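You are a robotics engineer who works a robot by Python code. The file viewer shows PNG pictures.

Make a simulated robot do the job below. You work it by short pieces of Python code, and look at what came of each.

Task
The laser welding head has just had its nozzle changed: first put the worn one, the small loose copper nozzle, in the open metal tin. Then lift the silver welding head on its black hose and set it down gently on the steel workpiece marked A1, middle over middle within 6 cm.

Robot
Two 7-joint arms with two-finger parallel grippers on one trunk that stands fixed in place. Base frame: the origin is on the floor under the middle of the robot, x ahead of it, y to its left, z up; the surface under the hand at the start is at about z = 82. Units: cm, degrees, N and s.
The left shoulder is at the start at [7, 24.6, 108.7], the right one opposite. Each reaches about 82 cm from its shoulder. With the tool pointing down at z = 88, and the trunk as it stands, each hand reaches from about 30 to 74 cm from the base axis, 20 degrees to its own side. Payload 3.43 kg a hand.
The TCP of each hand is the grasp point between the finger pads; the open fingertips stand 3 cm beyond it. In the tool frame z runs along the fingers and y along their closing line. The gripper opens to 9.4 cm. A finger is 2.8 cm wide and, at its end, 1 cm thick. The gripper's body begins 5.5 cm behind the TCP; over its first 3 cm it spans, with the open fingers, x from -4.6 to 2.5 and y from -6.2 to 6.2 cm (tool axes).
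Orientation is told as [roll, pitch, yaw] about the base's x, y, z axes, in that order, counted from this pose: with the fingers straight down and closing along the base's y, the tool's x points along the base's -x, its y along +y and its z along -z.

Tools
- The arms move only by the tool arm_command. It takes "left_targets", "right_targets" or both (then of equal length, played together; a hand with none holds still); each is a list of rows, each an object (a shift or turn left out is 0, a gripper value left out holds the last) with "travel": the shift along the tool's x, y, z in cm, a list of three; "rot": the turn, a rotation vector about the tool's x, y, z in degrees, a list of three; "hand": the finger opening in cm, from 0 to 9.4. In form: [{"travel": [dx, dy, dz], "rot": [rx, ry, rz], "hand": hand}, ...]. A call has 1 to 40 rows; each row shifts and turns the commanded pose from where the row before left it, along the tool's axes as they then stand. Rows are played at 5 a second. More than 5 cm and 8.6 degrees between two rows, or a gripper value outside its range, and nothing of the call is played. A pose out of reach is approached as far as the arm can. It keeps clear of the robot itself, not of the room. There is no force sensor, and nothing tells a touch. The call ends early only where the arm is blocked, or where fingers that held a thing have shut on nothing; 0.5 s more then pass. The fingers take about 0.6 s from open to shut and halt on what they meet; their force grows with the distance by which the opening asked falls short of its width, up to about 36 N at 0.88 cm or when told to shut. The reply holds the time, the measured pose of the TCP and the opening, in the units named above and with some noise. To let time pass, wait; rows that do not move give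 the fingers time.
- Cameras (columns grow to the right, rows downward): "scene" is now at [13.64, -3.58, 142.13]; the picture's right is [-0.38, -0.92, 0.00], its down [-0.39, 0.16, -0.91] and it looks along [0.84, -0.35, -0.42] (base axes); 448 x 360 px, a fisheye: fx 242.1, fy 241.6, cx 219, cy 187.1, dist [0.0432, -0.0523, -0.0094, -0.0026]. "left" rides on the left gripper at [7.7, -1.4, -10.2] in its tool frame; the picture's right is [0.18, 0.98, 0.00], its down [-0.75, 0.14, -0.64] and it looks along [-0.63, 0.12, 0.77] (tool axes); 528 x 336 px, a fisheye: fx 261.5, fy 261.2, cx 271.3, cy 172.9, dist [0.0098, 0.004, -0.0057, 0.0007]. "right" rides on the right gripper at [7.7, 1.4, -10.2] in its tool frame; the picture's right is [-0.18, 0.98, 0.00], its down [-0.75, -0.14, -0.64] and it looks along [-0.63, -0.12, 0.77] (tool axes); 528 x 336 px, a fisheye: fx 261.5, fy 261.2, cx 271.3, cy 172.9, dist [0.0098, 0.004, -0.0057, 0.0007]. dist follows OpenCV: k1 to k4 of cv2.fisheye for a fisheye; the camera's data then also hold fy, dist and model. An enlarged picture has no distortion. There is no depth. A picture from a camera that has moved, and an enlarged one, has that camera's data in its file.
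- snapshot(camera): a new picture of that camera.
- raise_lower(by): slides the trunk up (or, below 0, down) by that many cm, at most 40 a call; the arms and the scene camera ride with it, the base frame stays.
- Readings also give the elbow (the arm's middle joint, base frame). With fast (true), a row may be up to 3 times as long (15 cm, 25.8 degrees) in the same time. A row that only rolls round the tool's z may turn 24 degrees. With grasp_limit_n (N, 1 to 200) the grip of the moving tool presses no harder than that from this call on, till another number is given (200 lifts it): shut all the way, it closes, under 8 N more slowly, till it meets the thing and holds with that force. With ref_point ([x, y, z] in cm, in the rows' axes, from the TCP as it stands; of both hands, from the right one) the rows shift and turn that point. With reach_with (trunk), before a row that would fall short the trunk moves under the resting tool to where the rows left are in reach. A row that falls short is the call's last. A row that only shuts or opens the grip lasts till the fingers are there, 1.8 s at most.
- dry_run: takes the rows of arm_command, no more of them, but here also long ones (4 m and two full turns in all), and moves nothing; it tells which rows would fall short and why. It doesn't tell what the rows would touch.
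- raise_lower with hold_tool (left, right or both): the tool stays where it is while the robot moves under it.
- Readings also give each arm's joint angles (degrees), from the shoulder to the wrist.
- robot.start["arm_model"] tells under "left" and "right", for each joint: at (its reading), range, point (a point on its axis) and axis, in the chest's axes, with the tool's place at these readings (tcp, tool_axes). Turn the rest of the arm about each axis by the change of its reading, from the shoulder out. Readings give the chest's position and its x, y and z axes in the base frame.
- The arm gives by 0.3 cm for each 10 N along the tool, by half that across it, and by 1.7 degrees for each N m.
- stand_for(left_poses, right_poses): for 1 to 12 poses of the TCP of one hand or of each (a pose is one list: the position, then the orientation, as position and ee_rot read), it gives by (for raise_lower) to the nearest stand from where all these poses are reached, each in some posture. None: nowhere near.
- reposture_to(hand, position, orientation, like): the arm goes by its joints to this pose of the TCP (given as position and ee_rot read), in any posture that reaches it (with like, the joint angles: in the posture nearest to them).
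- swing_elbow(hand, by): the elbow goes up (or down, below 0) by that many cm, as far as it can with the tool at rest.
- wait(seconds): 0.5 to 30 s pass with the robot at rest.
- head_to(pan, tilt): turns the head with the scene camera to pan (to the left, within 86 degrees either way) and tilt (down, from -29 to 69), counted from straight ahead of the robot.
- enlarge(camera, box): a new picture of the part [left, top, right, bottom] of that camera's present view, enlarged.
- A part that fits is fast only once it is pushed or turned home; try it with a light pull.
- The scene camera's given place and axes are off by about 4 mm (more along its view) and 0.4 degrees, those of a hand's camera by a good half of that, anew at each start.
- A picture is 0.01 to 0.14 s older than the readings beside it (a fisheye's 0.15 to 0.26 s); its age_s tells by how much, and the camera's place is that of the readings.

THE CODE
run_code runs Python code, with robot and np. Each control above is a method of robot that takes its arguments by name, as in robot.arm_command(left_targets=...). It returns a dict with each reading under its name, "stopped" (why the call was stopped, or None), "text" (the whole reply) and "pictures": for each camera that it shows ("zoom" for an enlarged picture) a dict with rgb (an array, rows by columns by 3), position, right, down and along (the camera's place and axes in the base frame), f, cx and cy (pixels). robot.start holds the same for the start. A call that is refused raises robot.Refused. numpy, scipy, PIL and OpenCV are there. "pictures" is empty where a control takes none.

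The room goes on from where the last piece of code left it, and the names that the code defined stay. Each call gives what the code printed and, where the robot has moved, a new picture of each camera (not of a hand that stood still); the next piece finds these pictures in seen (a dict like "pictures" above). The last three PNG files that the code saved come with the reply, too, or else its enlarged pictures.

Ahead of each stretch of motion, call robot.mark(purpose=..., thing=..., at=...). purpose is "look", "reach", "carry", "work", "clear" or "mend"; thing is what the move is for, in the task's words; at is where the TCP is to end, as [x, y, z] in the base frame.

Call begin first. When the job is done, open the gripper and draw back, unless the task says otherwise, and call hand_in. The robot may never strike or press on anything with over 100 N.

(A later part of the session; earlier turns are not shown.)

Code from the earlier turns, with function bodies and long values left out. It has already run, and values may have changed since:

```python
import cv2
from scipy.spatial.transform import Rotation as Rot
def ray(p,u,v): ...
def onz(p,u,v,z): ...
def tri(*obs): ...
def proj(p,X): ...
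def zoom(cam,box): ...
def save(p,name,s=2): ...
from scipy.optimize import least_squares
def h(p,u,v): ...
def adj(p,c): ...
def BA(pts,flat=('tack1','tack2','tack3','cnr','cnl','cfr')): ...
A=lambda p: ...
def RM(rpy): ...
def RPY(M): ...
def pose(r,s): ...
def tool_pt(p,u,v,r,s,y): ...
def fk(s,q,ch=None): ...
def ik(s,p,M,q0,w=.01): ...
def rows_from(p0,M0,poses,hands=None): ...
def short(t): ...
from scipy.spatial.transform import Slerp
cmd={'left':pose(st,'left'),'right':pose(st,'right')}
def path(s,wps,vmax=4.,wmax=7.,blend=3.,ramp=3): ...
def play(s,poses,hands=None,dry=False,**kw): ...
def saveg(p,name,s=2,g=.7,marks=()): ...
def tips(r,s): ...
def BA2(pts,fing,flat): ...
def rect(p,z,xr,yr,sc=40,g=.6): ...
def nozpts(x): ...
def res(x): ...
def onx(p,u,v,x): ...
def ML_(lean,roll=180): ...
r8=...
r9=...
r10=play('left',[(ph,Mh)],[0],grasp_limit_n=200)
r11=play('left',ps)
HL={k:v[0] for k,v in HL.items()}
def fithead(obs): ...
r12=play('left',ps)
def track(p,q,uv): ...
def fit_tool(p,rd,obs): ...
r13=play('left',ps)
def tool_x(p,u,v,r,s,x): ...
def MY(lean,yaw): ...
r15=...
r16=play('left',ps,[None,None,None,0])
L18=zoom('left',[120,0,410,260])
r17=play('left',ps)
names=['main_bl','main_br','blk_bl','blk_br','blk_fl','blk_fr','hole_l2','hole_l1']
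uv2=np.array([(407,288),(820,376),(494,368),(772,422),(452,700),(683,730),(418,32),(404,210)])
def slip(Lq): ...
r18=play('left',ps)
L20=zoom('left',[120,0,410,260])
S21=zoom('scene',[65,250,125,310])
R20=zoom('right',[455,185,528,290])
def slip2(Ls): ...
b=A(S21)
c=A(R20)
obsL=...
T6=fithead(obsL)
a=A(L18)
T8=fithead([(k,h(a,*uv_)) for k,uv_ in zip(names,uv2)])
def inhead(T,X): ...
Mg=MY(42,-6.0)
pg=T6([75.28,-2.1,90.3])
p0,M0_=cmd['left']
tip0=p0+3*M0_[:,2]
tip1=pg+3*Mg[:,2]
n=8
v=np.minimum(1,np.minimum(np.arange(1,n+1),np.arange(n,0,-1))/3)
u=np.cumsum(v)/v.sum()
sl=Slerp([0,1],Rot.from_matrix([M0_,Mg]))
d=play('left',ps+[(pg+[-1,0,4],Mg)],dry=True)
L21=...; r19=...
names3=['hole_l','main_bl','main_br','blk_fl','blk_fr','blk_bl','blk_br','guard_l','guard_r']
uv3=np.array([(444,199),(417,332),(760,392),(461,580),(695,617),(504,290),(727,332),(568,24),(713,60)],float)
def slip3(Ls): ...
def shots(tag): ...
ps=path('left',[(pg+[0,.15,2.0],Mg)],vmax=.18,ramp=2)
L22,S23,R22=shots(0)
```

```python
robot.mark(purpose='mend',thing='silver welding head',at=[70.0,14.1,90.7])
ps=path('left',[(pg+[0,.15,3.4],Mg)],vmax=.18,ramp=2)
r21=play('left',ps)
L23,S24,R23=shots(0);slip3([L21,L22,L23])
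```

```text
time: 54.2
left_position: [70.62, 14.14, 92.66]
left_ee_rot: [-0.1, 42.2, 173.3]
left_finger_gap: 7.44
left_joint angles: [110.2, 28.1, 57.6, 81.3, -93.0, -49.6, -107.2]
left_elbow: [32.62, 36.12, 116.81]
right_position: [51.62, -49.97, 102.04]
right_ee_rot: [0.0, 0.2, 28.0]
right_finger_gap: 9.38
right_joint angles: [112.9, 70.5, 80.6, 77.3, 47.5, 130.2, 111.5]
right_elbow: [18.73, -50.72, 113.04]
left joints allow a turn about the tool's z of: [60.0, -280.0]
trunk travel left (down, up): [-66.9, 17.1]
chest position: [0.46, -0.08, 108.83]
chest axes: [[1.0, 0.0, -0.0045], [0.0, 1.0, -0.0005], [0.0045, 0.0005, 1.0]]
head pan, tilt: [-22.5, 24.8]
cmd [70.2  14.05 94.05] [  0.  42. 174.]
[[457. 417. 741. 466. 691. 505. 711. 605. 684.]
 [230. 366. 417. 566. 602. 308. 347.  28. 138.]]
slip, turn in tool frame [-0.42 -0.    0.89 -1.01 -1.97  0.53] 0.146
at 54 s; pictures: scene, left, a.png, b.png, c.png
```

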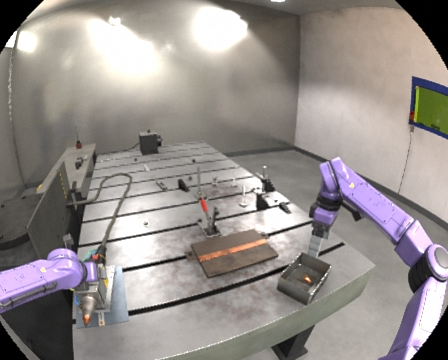

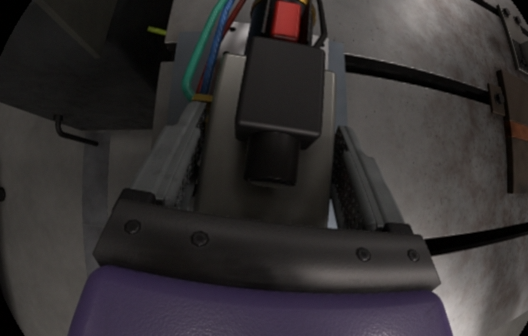

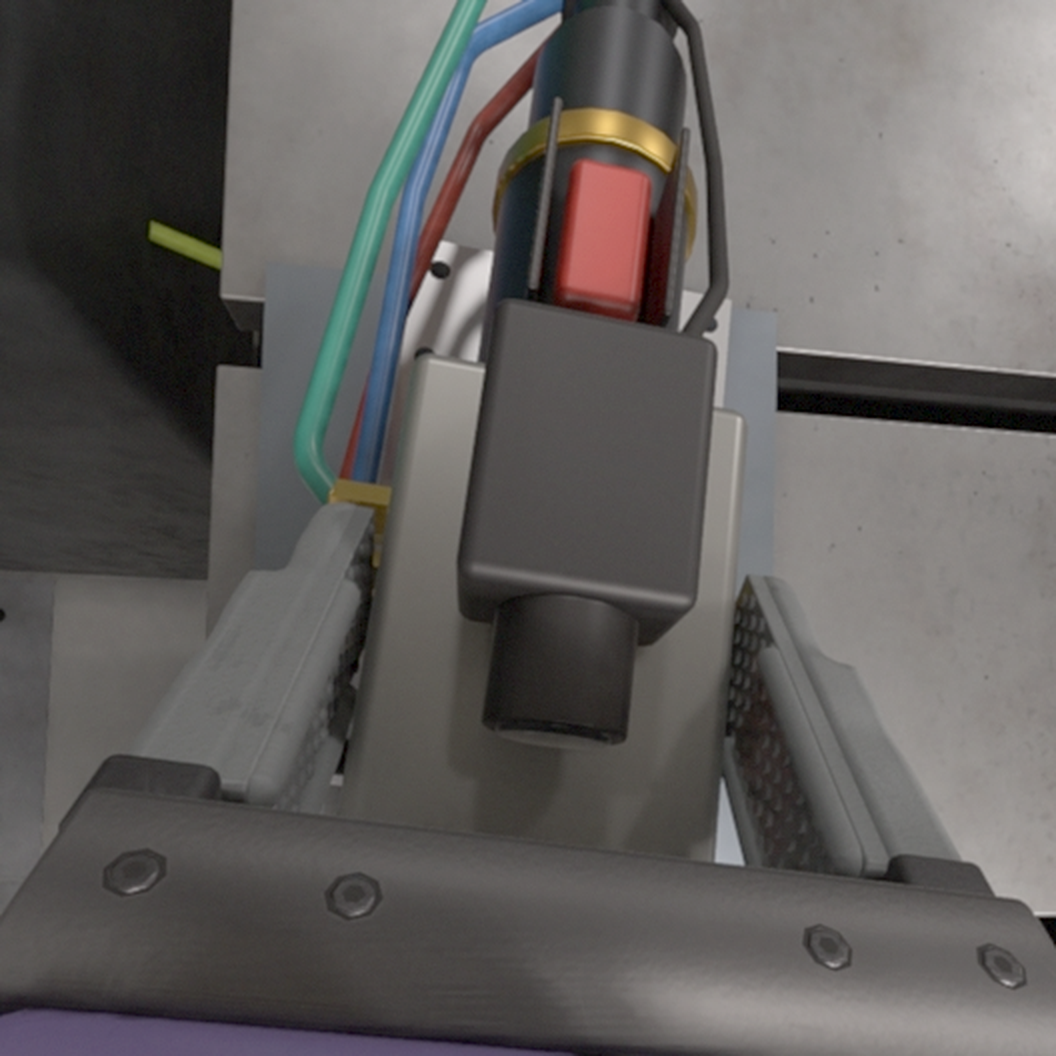

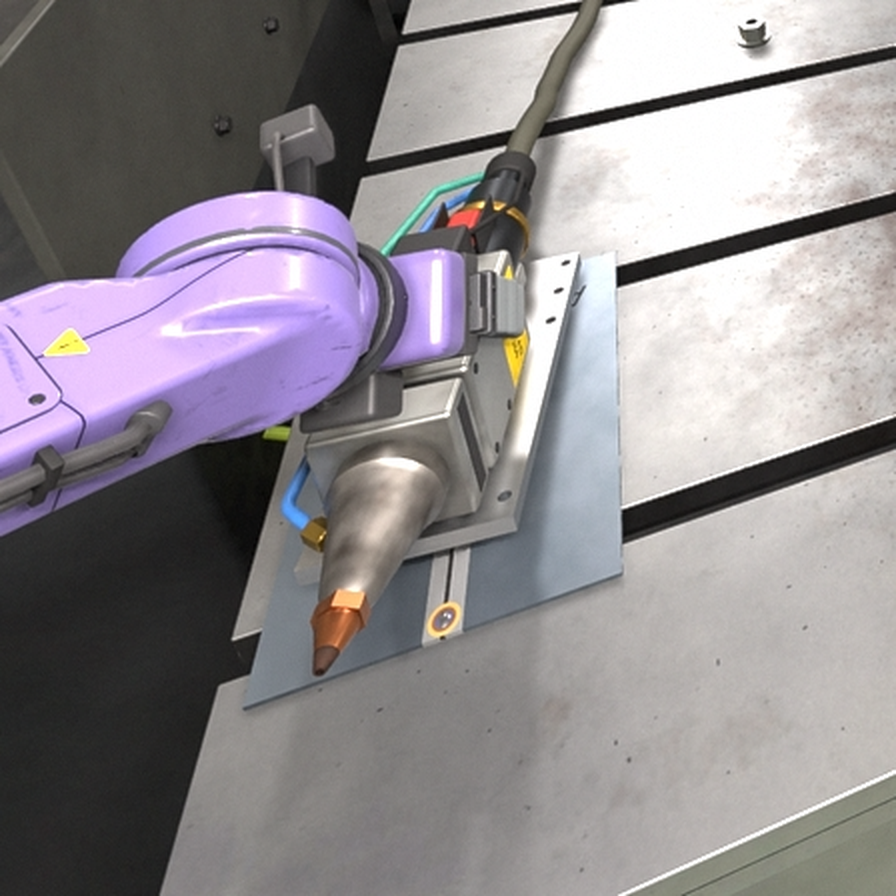

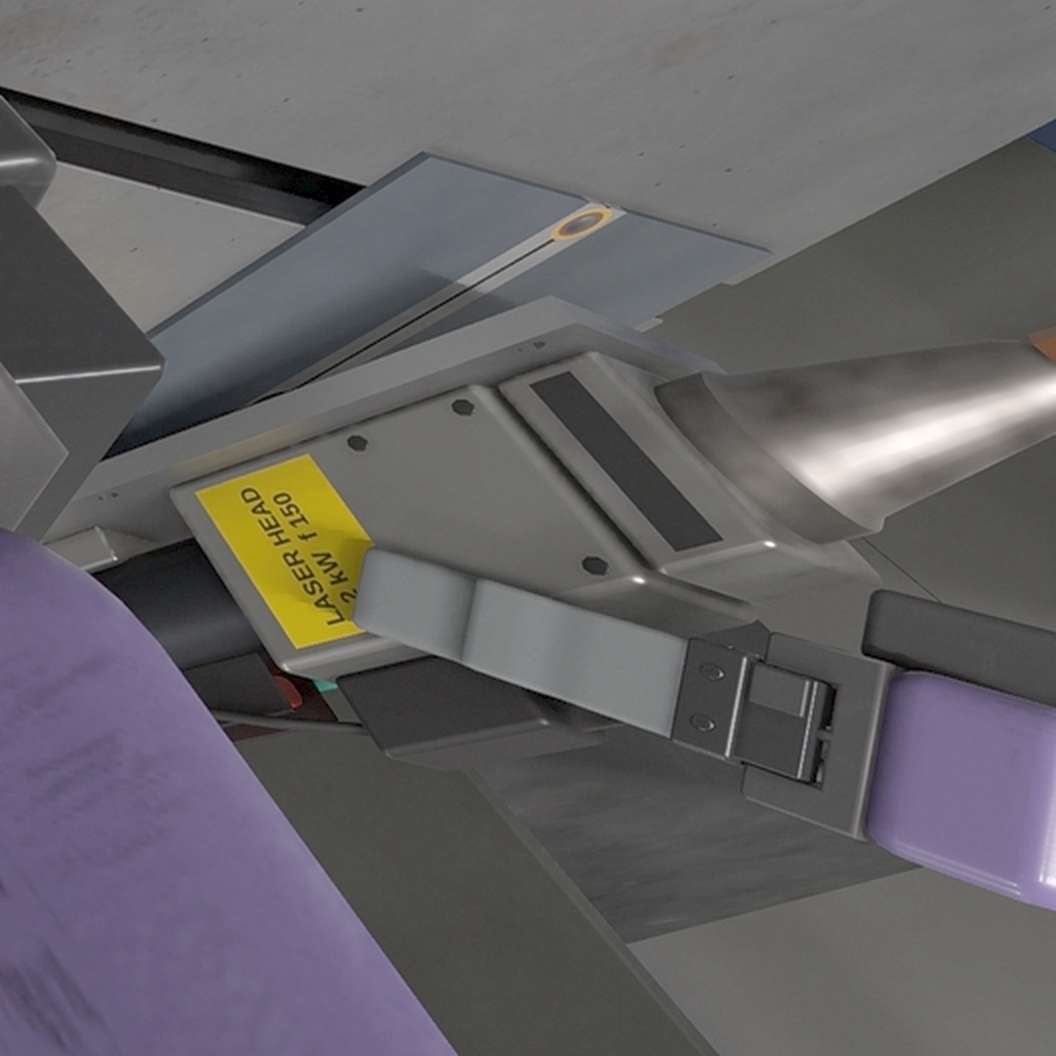

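```python
def slip4(Lprev,qprev,L,guess,rd):
    g=lambda x:cv2.GaussianBlur((255*(cv2.cvtColor(x['rgb'],cv2.COLOR_RGB2GRAY)/255.)**.6).astype('uint8'),(3,3),0)
    guess=np.array(guess,float)
    p1,s,e=cv2.calcOpticalFlowPyrLK(g(Lprev),g(L),(np.array(qprev)/2).astype('float32').reshape(-1,1,2),(guess/2).astype('float32').reshape(-1,1,2),winSize=(13,13),maxLevel=0,flags=cv2.OPTFLOW_USE_INITIAL_FLOW)
    q=2*p1.reshape(-1,2).astype(float);bad=np.linalg.norm(q-guess,axis=1)>5;q[bad]=guess[bad];print((q-guess).T.round(1))
    t,M=pose(r19,'left');a=A(L21)
    X=[M.T@(onz(*h(a,u,v),HL[k][2]+.27)-t) for k,(u,v) in zip(names3,uv3)]
    c0=np.array([-.8,0,1.2])
    F=lambda x,Xi:Rot.from_rotvec(x[3:],degrees=True).apply(Xi-c0)+c0+x[:3]
    def res(x):
        r=[]
        for Xi,(u,v) in zip(X,q):
            o,dd=ray(*h(a,u,v));r+=list(np.cross(M.T@dd,F(x,Xi)-M.T@(o-t)))
        return r
    s=least_squares(res,np.zeros(6),loss='soft_l1',f_scale=.03);print('slip, turn in tool frame',s.x,np.sqrt(2*s.cost/9).round(3))
    t2,M2_=pose(rd,'left')
    for c in ([90.4,2.95,81.9],[90.4,-7.05,81.9],[79,-2,81.9],[67.7,-2,81.9]):
        W=T6(c);W[2]=82.17;print('moved by',t2+M2_@F(s.x,M.T@(W-t))-W)
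    return q
q23=slip4(L21,uv3,L23,[(440,269),(420,360),(742,417),(465,567),(691,602),(505,308),(711,347),(557,103),(686,134)],r21)
print('static',track(S23,S24,[(445,620),(752,32),(615,255)]),'holes',track(S23,S24,[(568,259),(562,290),(555,323)]))
```

```text
[[ 1.8 -1.7 -0.8  1.3 -0.6 -0.4 -1.2  0.5  0.1]
 [ 1.7  3.5  0.5 -1.6 -0.2  0.2 -1.1  4.9  0.8]]
slip, turn in tool frame [-0.22  0.01  0.1   0.06 -6.92  0.06] 0.028
moved by [-0.77 -0.07  0.11]
moved by [-0.78 -0.07  0.22]
moved by [-0.68 -0.05  1.6 ]
moved by [-0.59 -0.03  3.02]
static [[-0.19 -0.69]
 [ 0.01 -1.55]
 [-0.05 -1.45]] holes [[-2.82  3.63]
 [-3.58  0.49]
 [-4.65 -2.8 ]]
at 54 s; pictures: none, as the robot has not moved
```

```python
robot.mark(purpose='mend',thing='silver welding head',at=[69.0,14.1,90.7])
ps=path('left',[(pg+[-.7,.2,4.7],Mg)],vmax=.25,ramp=2)
r22=play('left',ps)
L24,S25,R24=shots(0)
d=track(L23,L24,q23);print(d.T)
q24=slip4(L23,q23,L24,q23+d,r22)
print('static',track(S24,S25,[(445,620),(752,32),(615,255)]),'holes',track(S24,S25,[(565,263),(558,290),(550,320)]))
```

```text
time: 56.1
left_position: [69.94, 14.13, 94.01]
left_ee_rot: [-0.1, 42.2, 173.3]
left_finger_gap: 7.44
left_joint angles: [112.2, 29.0, 57.6, 83.3, -91.8, -50.9, -106.8]
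left_elbow: [32.17, 36.73, 117.59]
right_position: [51.63, -49.97, 102.02]
right_ee_rot: [0.0, 0.2, 28.0]
right_finger_gap: 9.38
right_joint angles: [112.9, 70.5, 80.6, 77.3, 47.5, 130.2, 111.5]
right_elbow: [18.73, -50.72, 113.04]
left joints allow a turn about the tool's z of: [60.0, -280.0]
trunk travel left (down, up): [-66.9, 17.1]
chest position: [0.47, -0.08, 108.83]
chest axes: [[1.0, 0.0, -0.0046], [0.0, 1.0, -0.0005], [0.0046, 0.0005, 1.0]]
head pan, tilt: [-22.5, 24.8]
cmd [69.5  14.1  95.35] [  0.  42. 174.]
[[-0.55  2.   -3.94  0.63 -0.48  0.76 -0.49 -1.83 -5.49]
 [15.28  6.92  7.16 -3.36 -2.84  5.98  9.45 19.72 17.16]]
[[-0.   1.   0.   0.  -0.1  0.6  0.  -0.   0.4]
 [-0.  -1.8  0.   0.1  0.  -0.1  0.   0.1 -0.6]]
slip, turn in tool frame [-0.29  0.01  0.14  0.2  -8.49  0.42] 0.032
moved by [-1.7  -0.05  1.03]
moved by [-1.74 -0.04  1.08]
moved by [-1.58  0.    2.8 ]
moved by [-1.44  0.04  4.53]
static [[-0.16  0.21]
 [-0.03 -0.06]
 [-0.03 -0.01]] holes [[-3.64 -2.35]
 [-3.85 -3.22]
 [-4.46 -3.62]]
at 56 s; pictures: scene, left, a.png, b.png, c.png
```

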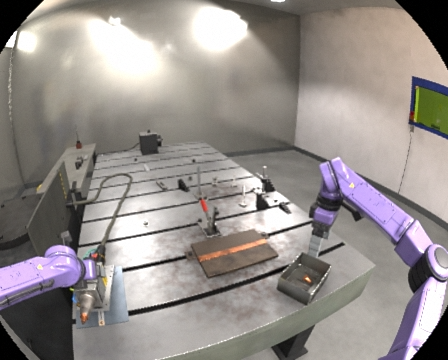

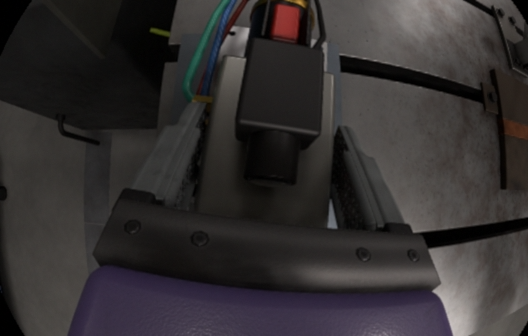

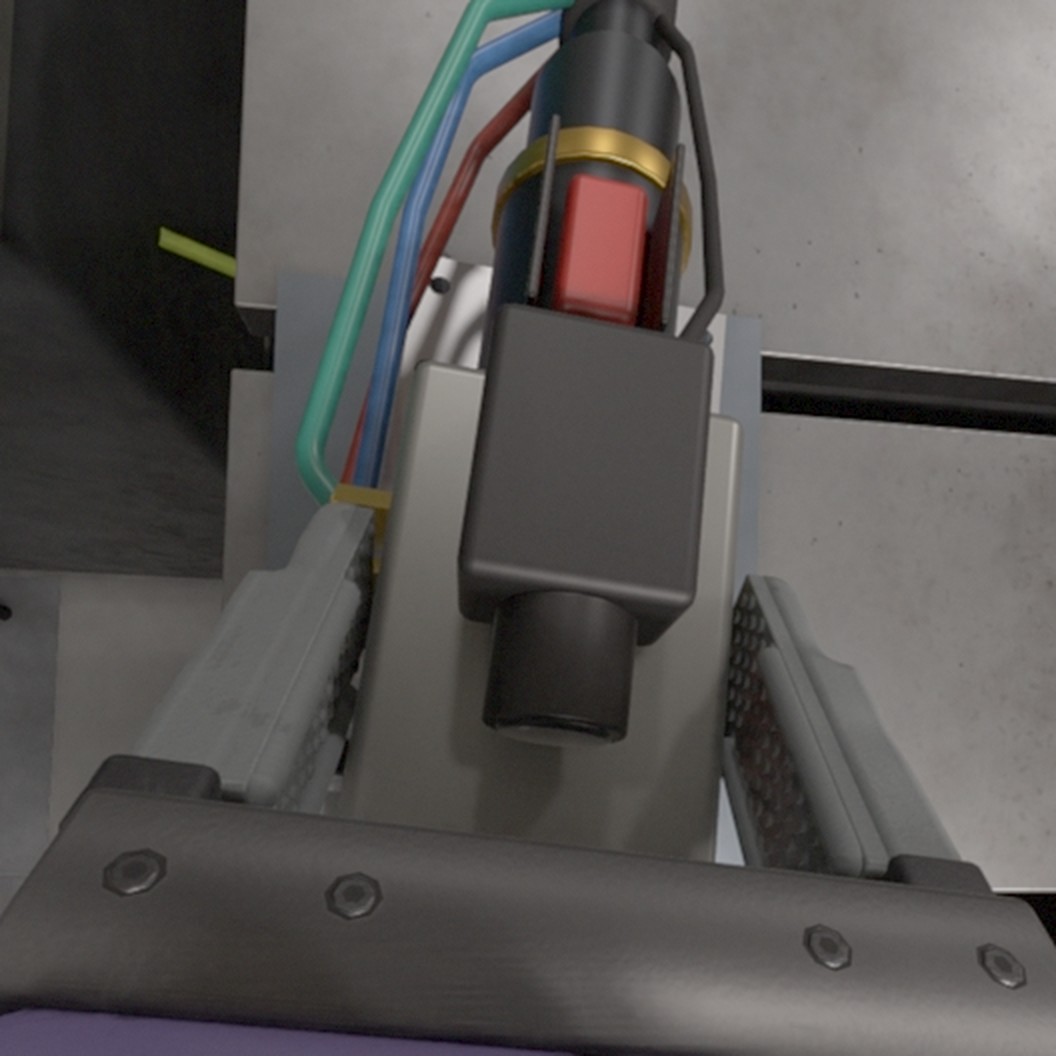

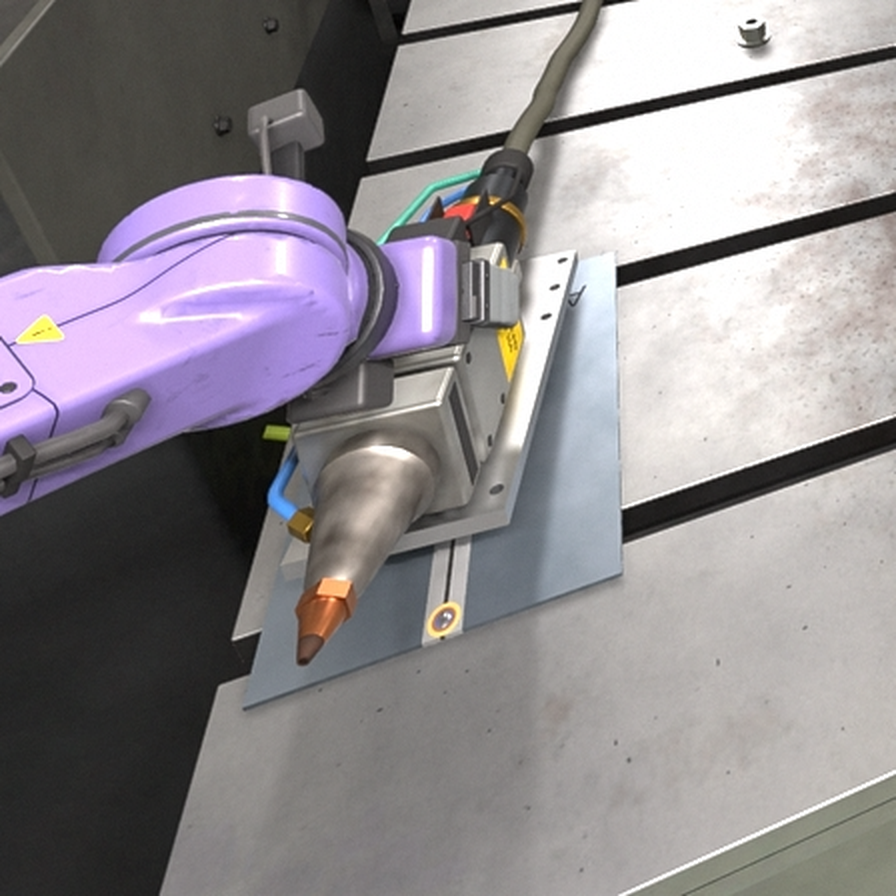

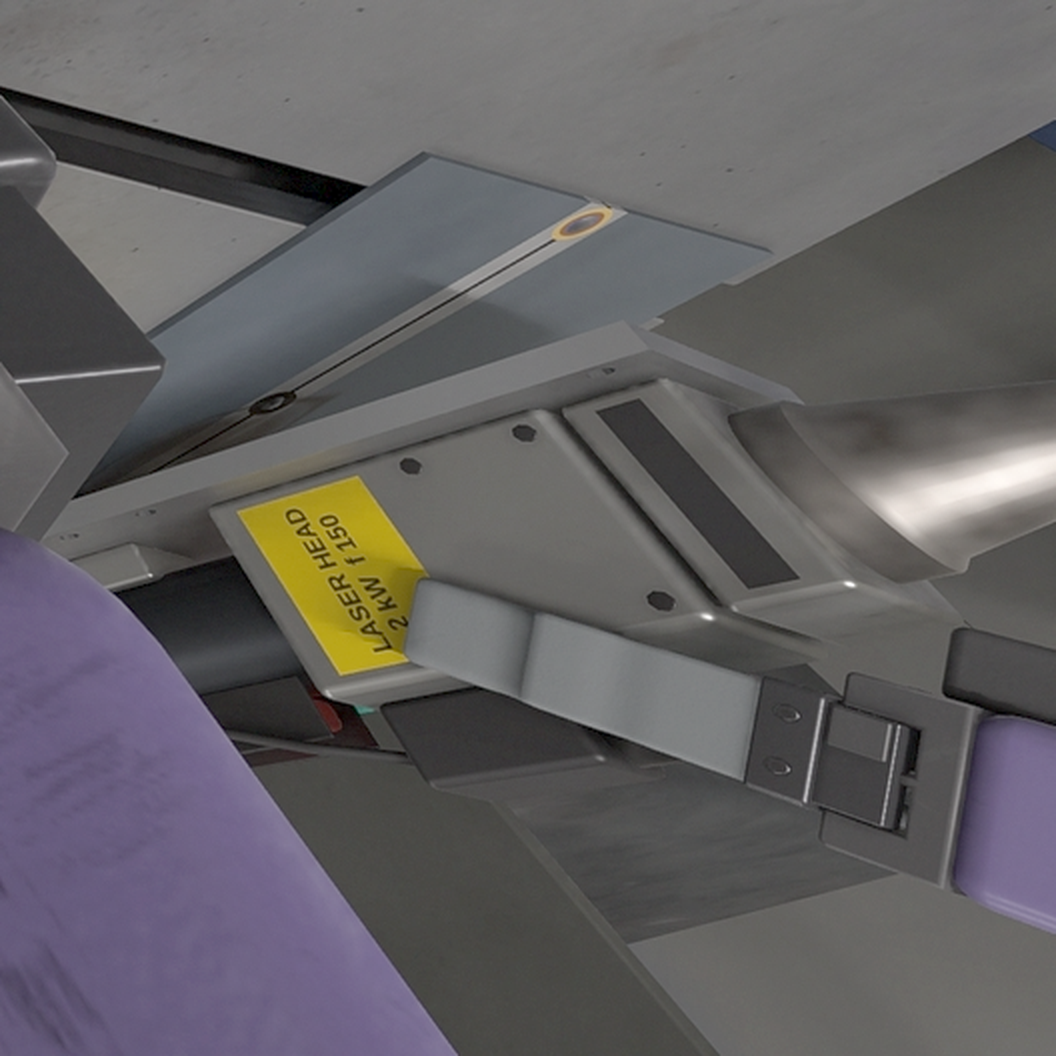

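```python
pc,Mc=cmd['left'];off=np.array([-.44,-.03,1.35])
E=T6([90.4,-2.05,81.9])+[-1.72,-.05,0];E[2]=82.17
ax=np.array([np.sin(np.radians(6)),np.cos(np.radians(6)),0])
ps=[(pc+[0,0,z],Mc) for z in (.1,.3,.55,.8,1.0,1.08,1.0,.8,.5,.2,-.12,-.45)]
pm=ps[-1][0]-off
for ang in np.linspace(0,10.5,11)[1:]:
    Rr=Rot.from_rotvec(-ax*ang,degrees=True).as_matrix();ps.append((E+Rr@(pm-E)+off,Rr@Mc))
pe,Me=ps[-1]
for f in (.2,.4,.6,.8,.93,1): ps.append((pe+f*np.array([.3,0,-1.2]),Me))
print(len(ps),ps[-1][0],RPY(Me))
d=play('left',ps,dry=True);print(d['text'])
if 'every row' in d['text']:
    robot.mark(purpose='carry',thing='silver welding head',at=[float(x) for x in ps[-1][0]])
    r23=play('left',ps)
    L25,S26,R25=shots(0)
```

```text
28 [67.97 14.29 91.01] [  0.   52.5 174. ]
every row is in reach
time: 62.1
left_position: [67.97, 14.38, 90.99]
left_ee_rot: [-0.7, 52.9, 172.9]
left_finger_gap: 7.44
left_joint angles: [109.9, 32.8, 53.8, 93.7, -122.7, -47.1, -82.0]
left_elbow: [31.72, 38.18, 115.92]
right_position: [51.4, -50.11, 102.12]
right_ee_rot: [-0.1, 0.0, 28.0]
right_finger_gap: 9.38
right_joint angles: [112.8, 70.5, 80.6, 77.4, 47.6, 130.1, 111.6]
right_elbow: [18.73, -50.72, 113.04]
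left joints allow a turn about the tool's z of: [170.0, -300.0]
trunk travel left (down, up): [-66.9, 17.1]
chest position: [0.16, -0.01, 108.83]
chest axes: [[1.0, 0.0001, -0.0006], [-0.0001, 1.0, 0.0], [0.0006, 0.0, 1.0]]
head pan, tilt: [-22.5, 24.8]
cmd [67.97 14.29 91.01] [  0.   52.5 174. ]
at 62 s; pictures: scene, right, left, a.png, b.png, c.png
```

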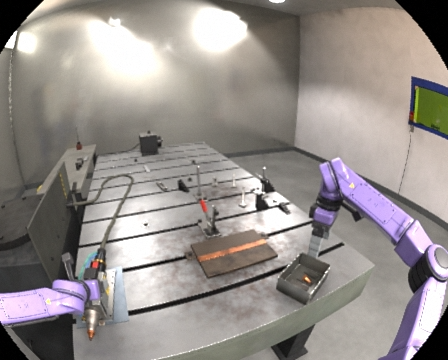

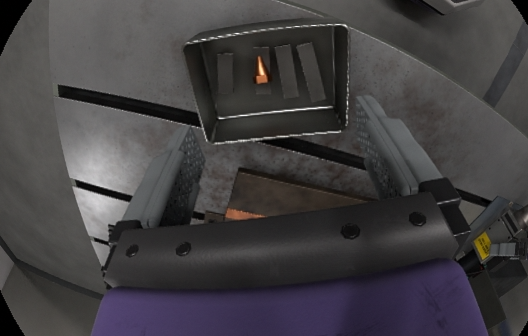

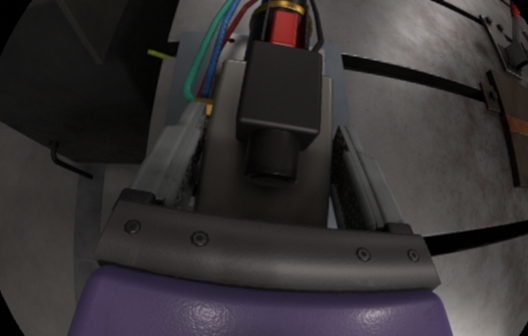

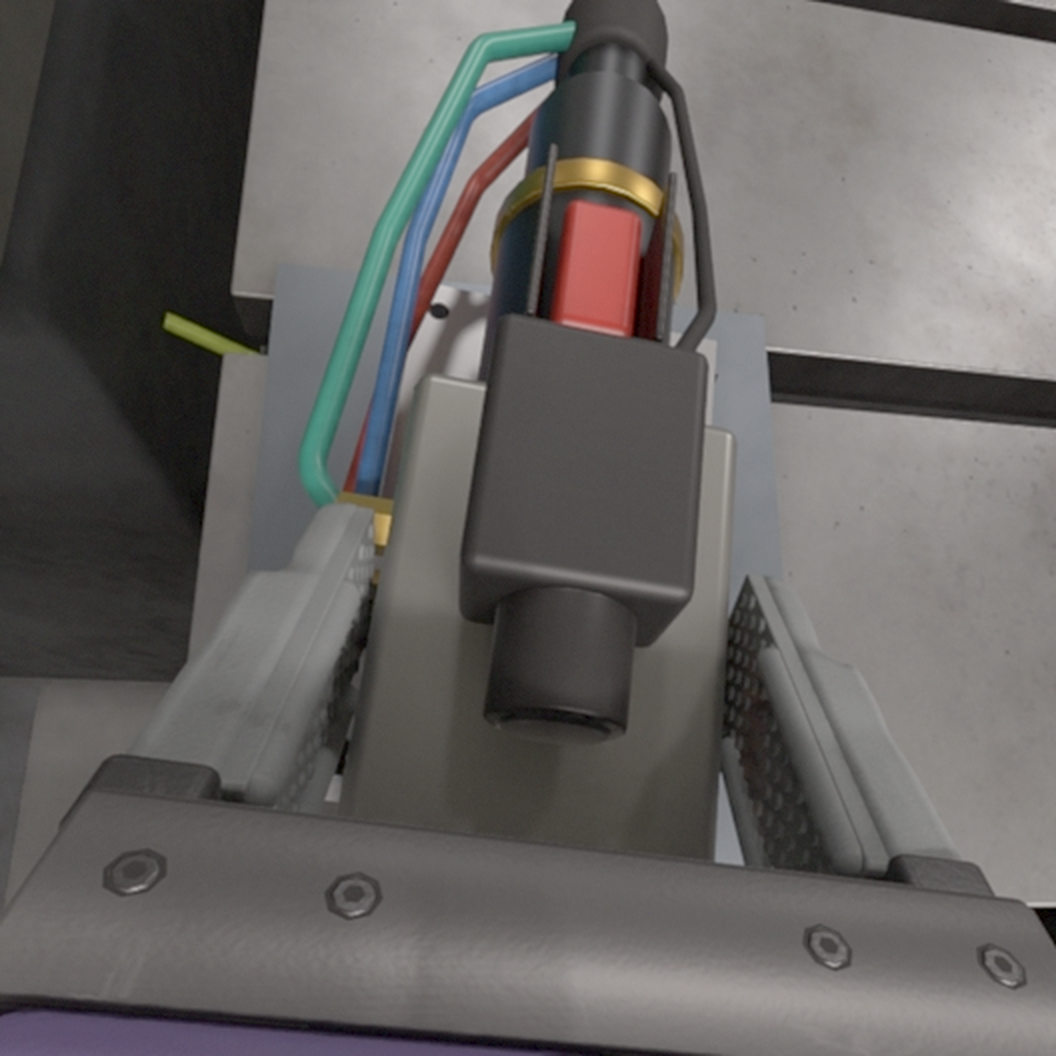

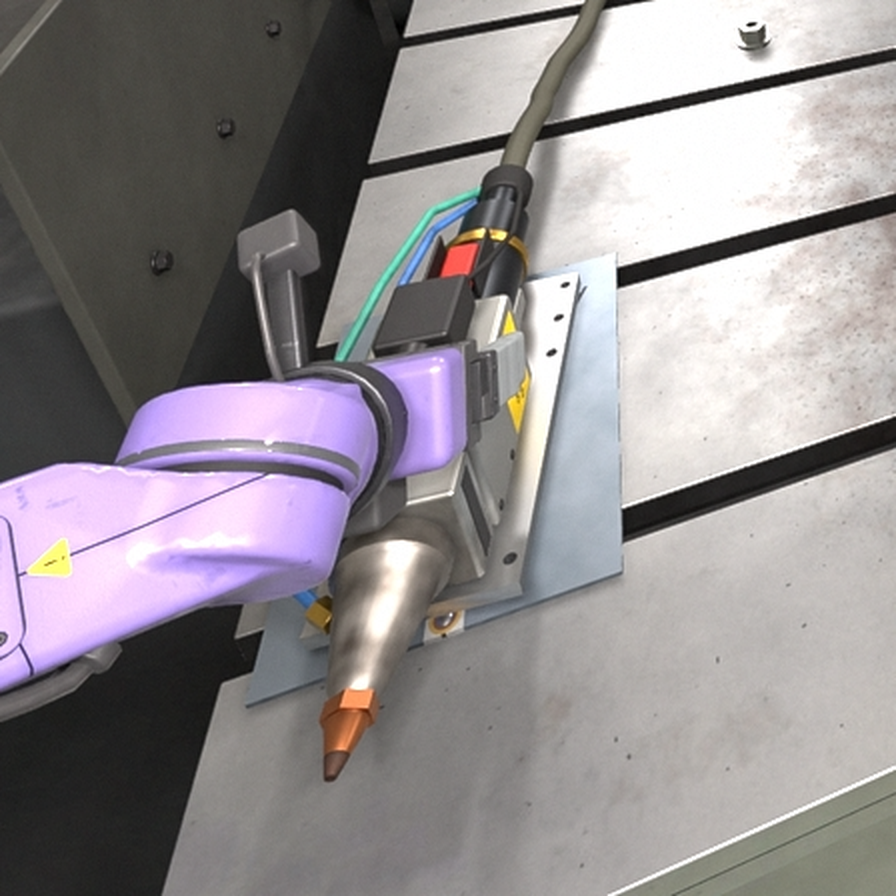

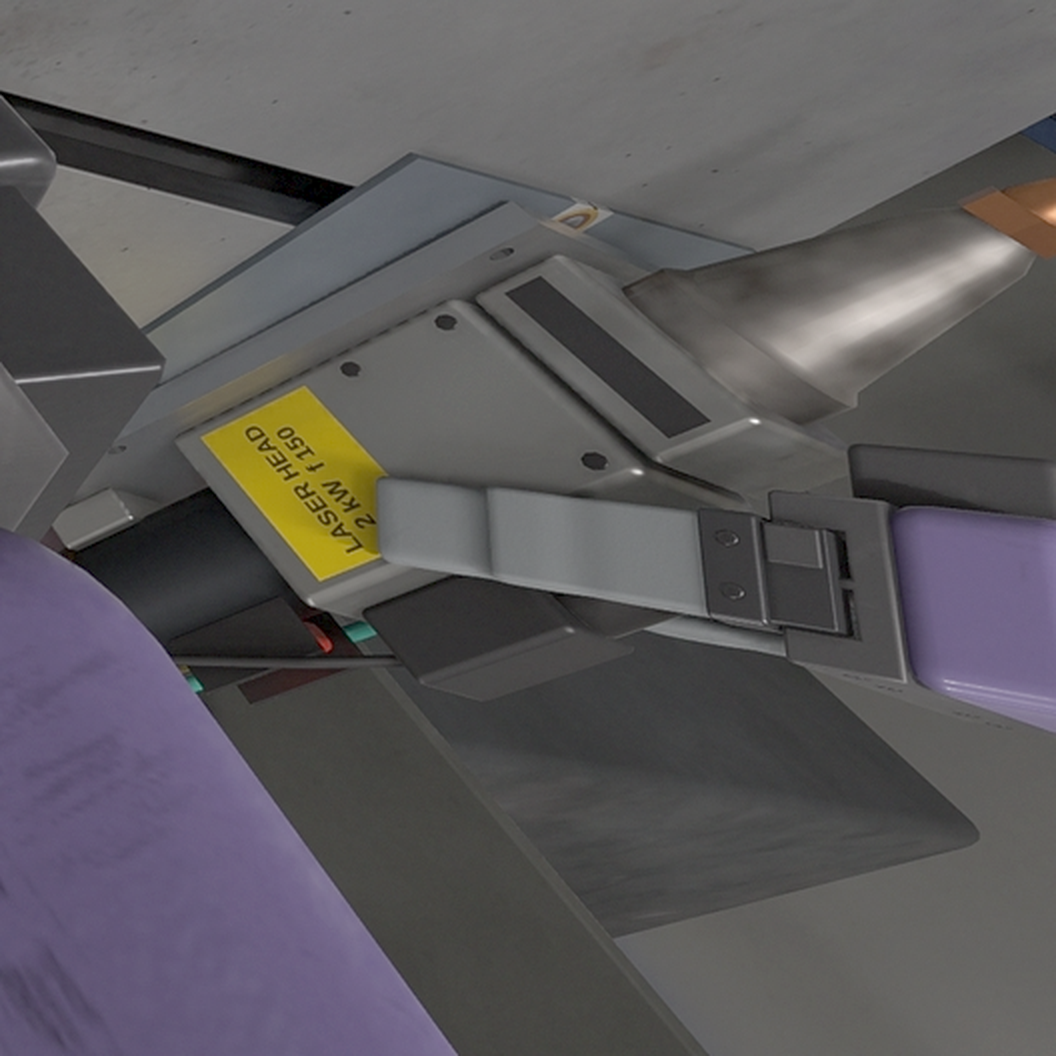

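```python
pc,Mc=cmd['left'];pf=pc+[-11,1.2,15]
ps=[(pc,Mc)]+path('left',[(pc+[-2.5,.25,4.5],Mc),(pf,Mc)],vmax=3,ramp=3)
d=play('left',ps,dry=True);print(d['text'])
if 'every row' in d['text']:
    robot.mark(purpose='clear',thing='silver welding head',at=[float(x) for x in pf])
    r24=play('left',ps,[9.4]+[None]*(len(ps)-1))
    L26=zoom('left',[120,0,410,260]);L26['cam']='left';saveg(L26,'a.png',g=.6)
    S27=zoom('scene',[55,220,175,340]);S27['cam']='scene';saveg(S27,'b.png',g=1)
    S28=zoom('scene',[130,140,345,320]);S28['cam']='scene';saveg(S28,'c.png',g=1)
```

```text
every row is in reach
time: 65.0
left_position: [56.98, 15.5, 105.14]
left_ee_rot: [-0.3, 52.4, 173.8]
left_finger_gap: 9.38
left_joint angles: [133.9, 48.2, 56.6, 119.8, -99.2, -64.6, -85.7]
left_elbow: [23.4, 44.43, 122.15]
right_position: [51.29, -49.93, 102.31]
right_ee_rot: [-0.1, 0.0, 28.0]
right_finger_gap: 9.38
right_joint angles: [112.8, 70.5, 80.6, 77.4, 47.6, 130.1, 111.6]
right_elbow: [18.73, -50.72, 113.04]
left joints allow a turn about the tool's z of: [90.0, -260.0]
trunk travel left (down, up): [-66.9, 17.1]
chest position: [0.11, -0.02, 108.88]
chest axes: [[1.0, 0.0, -0.0001], [0.0, 1.0, 0.0001], [0.0001, -0.0001, 1.0]]
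head pan, tilt: [-22.5, 24.8]
cmd [ 56.97  15.49 106.01] [  0.   52.5 174. ]
at 65 s; pictures: scene, left, a.png, b.png, c.png
```

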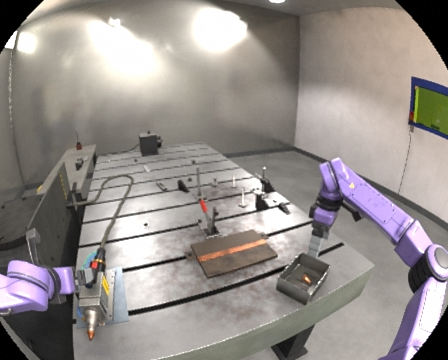

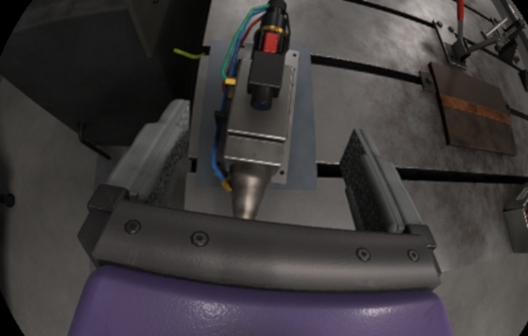

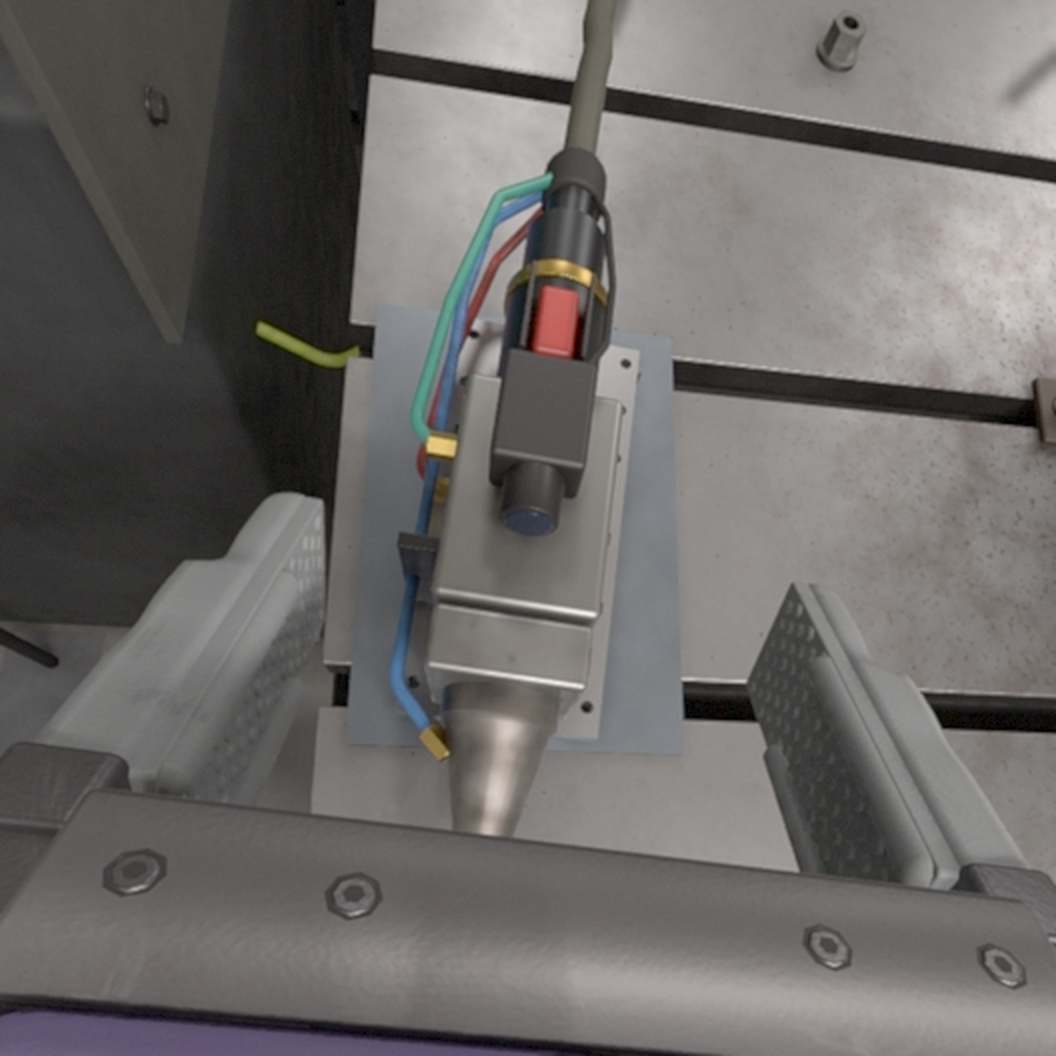

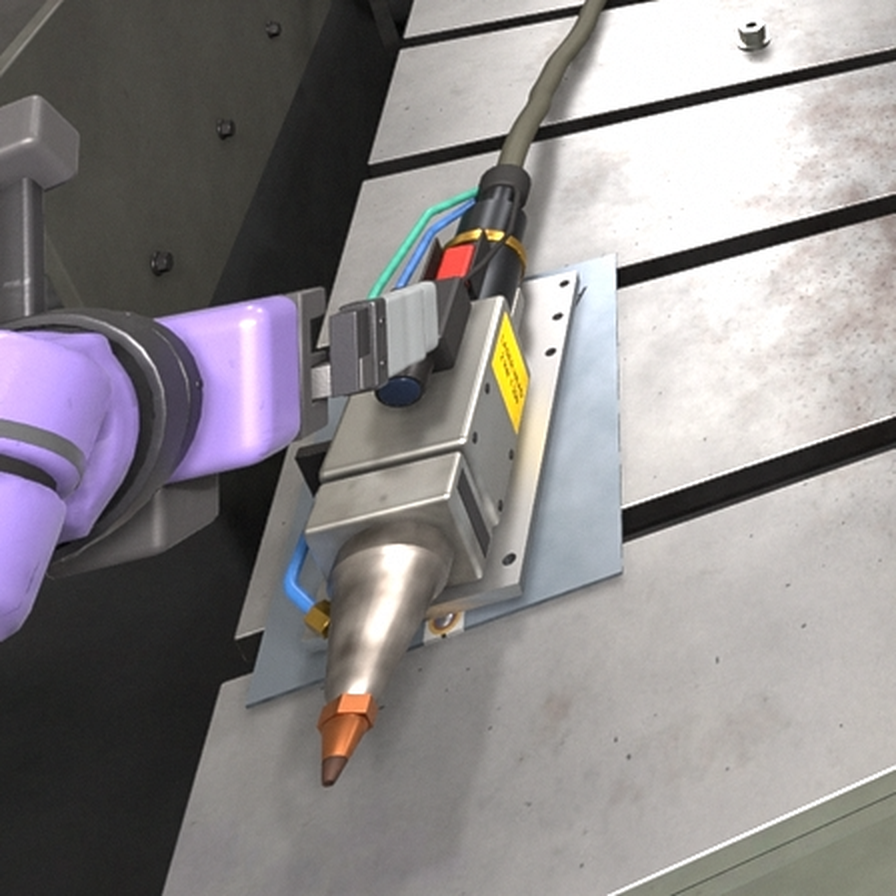

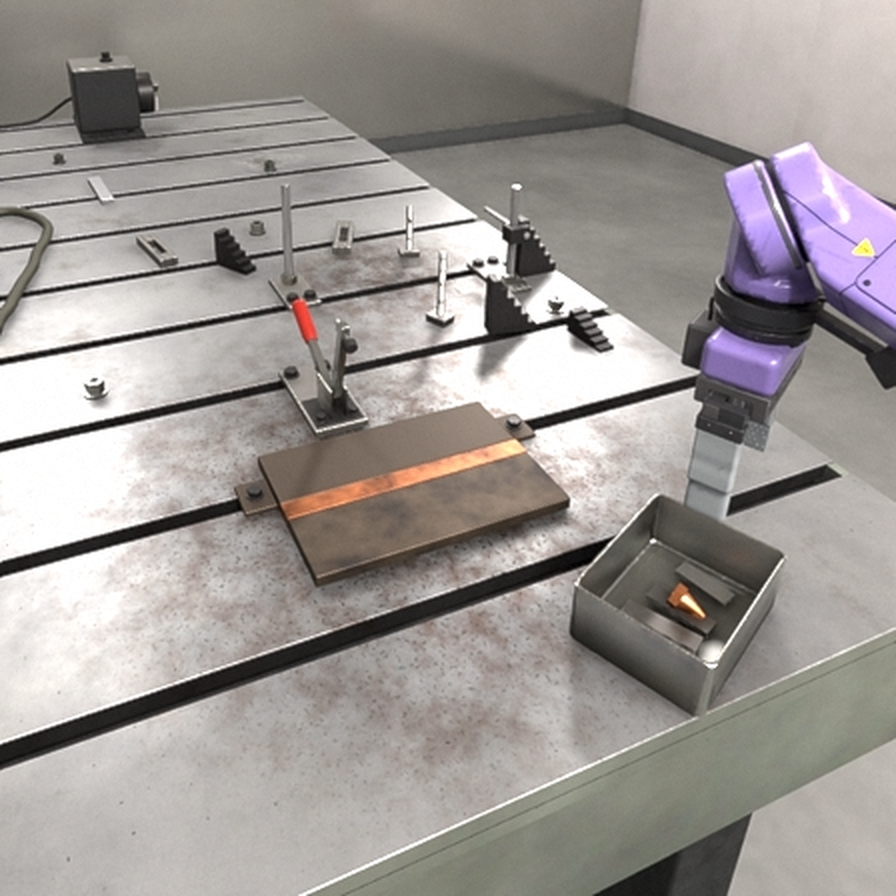

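```python
a=A(L26)
pl=np.mean([onz(*h(a,u,v),82.17) for u,v in [(379,306),(671,337),(683,753),(348,745)]],0)
hb=np.mean([onz(*h(a,u,v),82.97) for u,v in [(474,334),(626,363),(587,707),(412,681)]],0)
print(pl,hb,np.linalg.norm((pl-hb)[:2]))
```

```text
[72.12 13.96 82.17] [72.29 13.94 82.97] 0.16997985732653498
at 65 s; pictures: none, as the robot has not moved
```

Request:
hand_in()

```text
Handed in.
```

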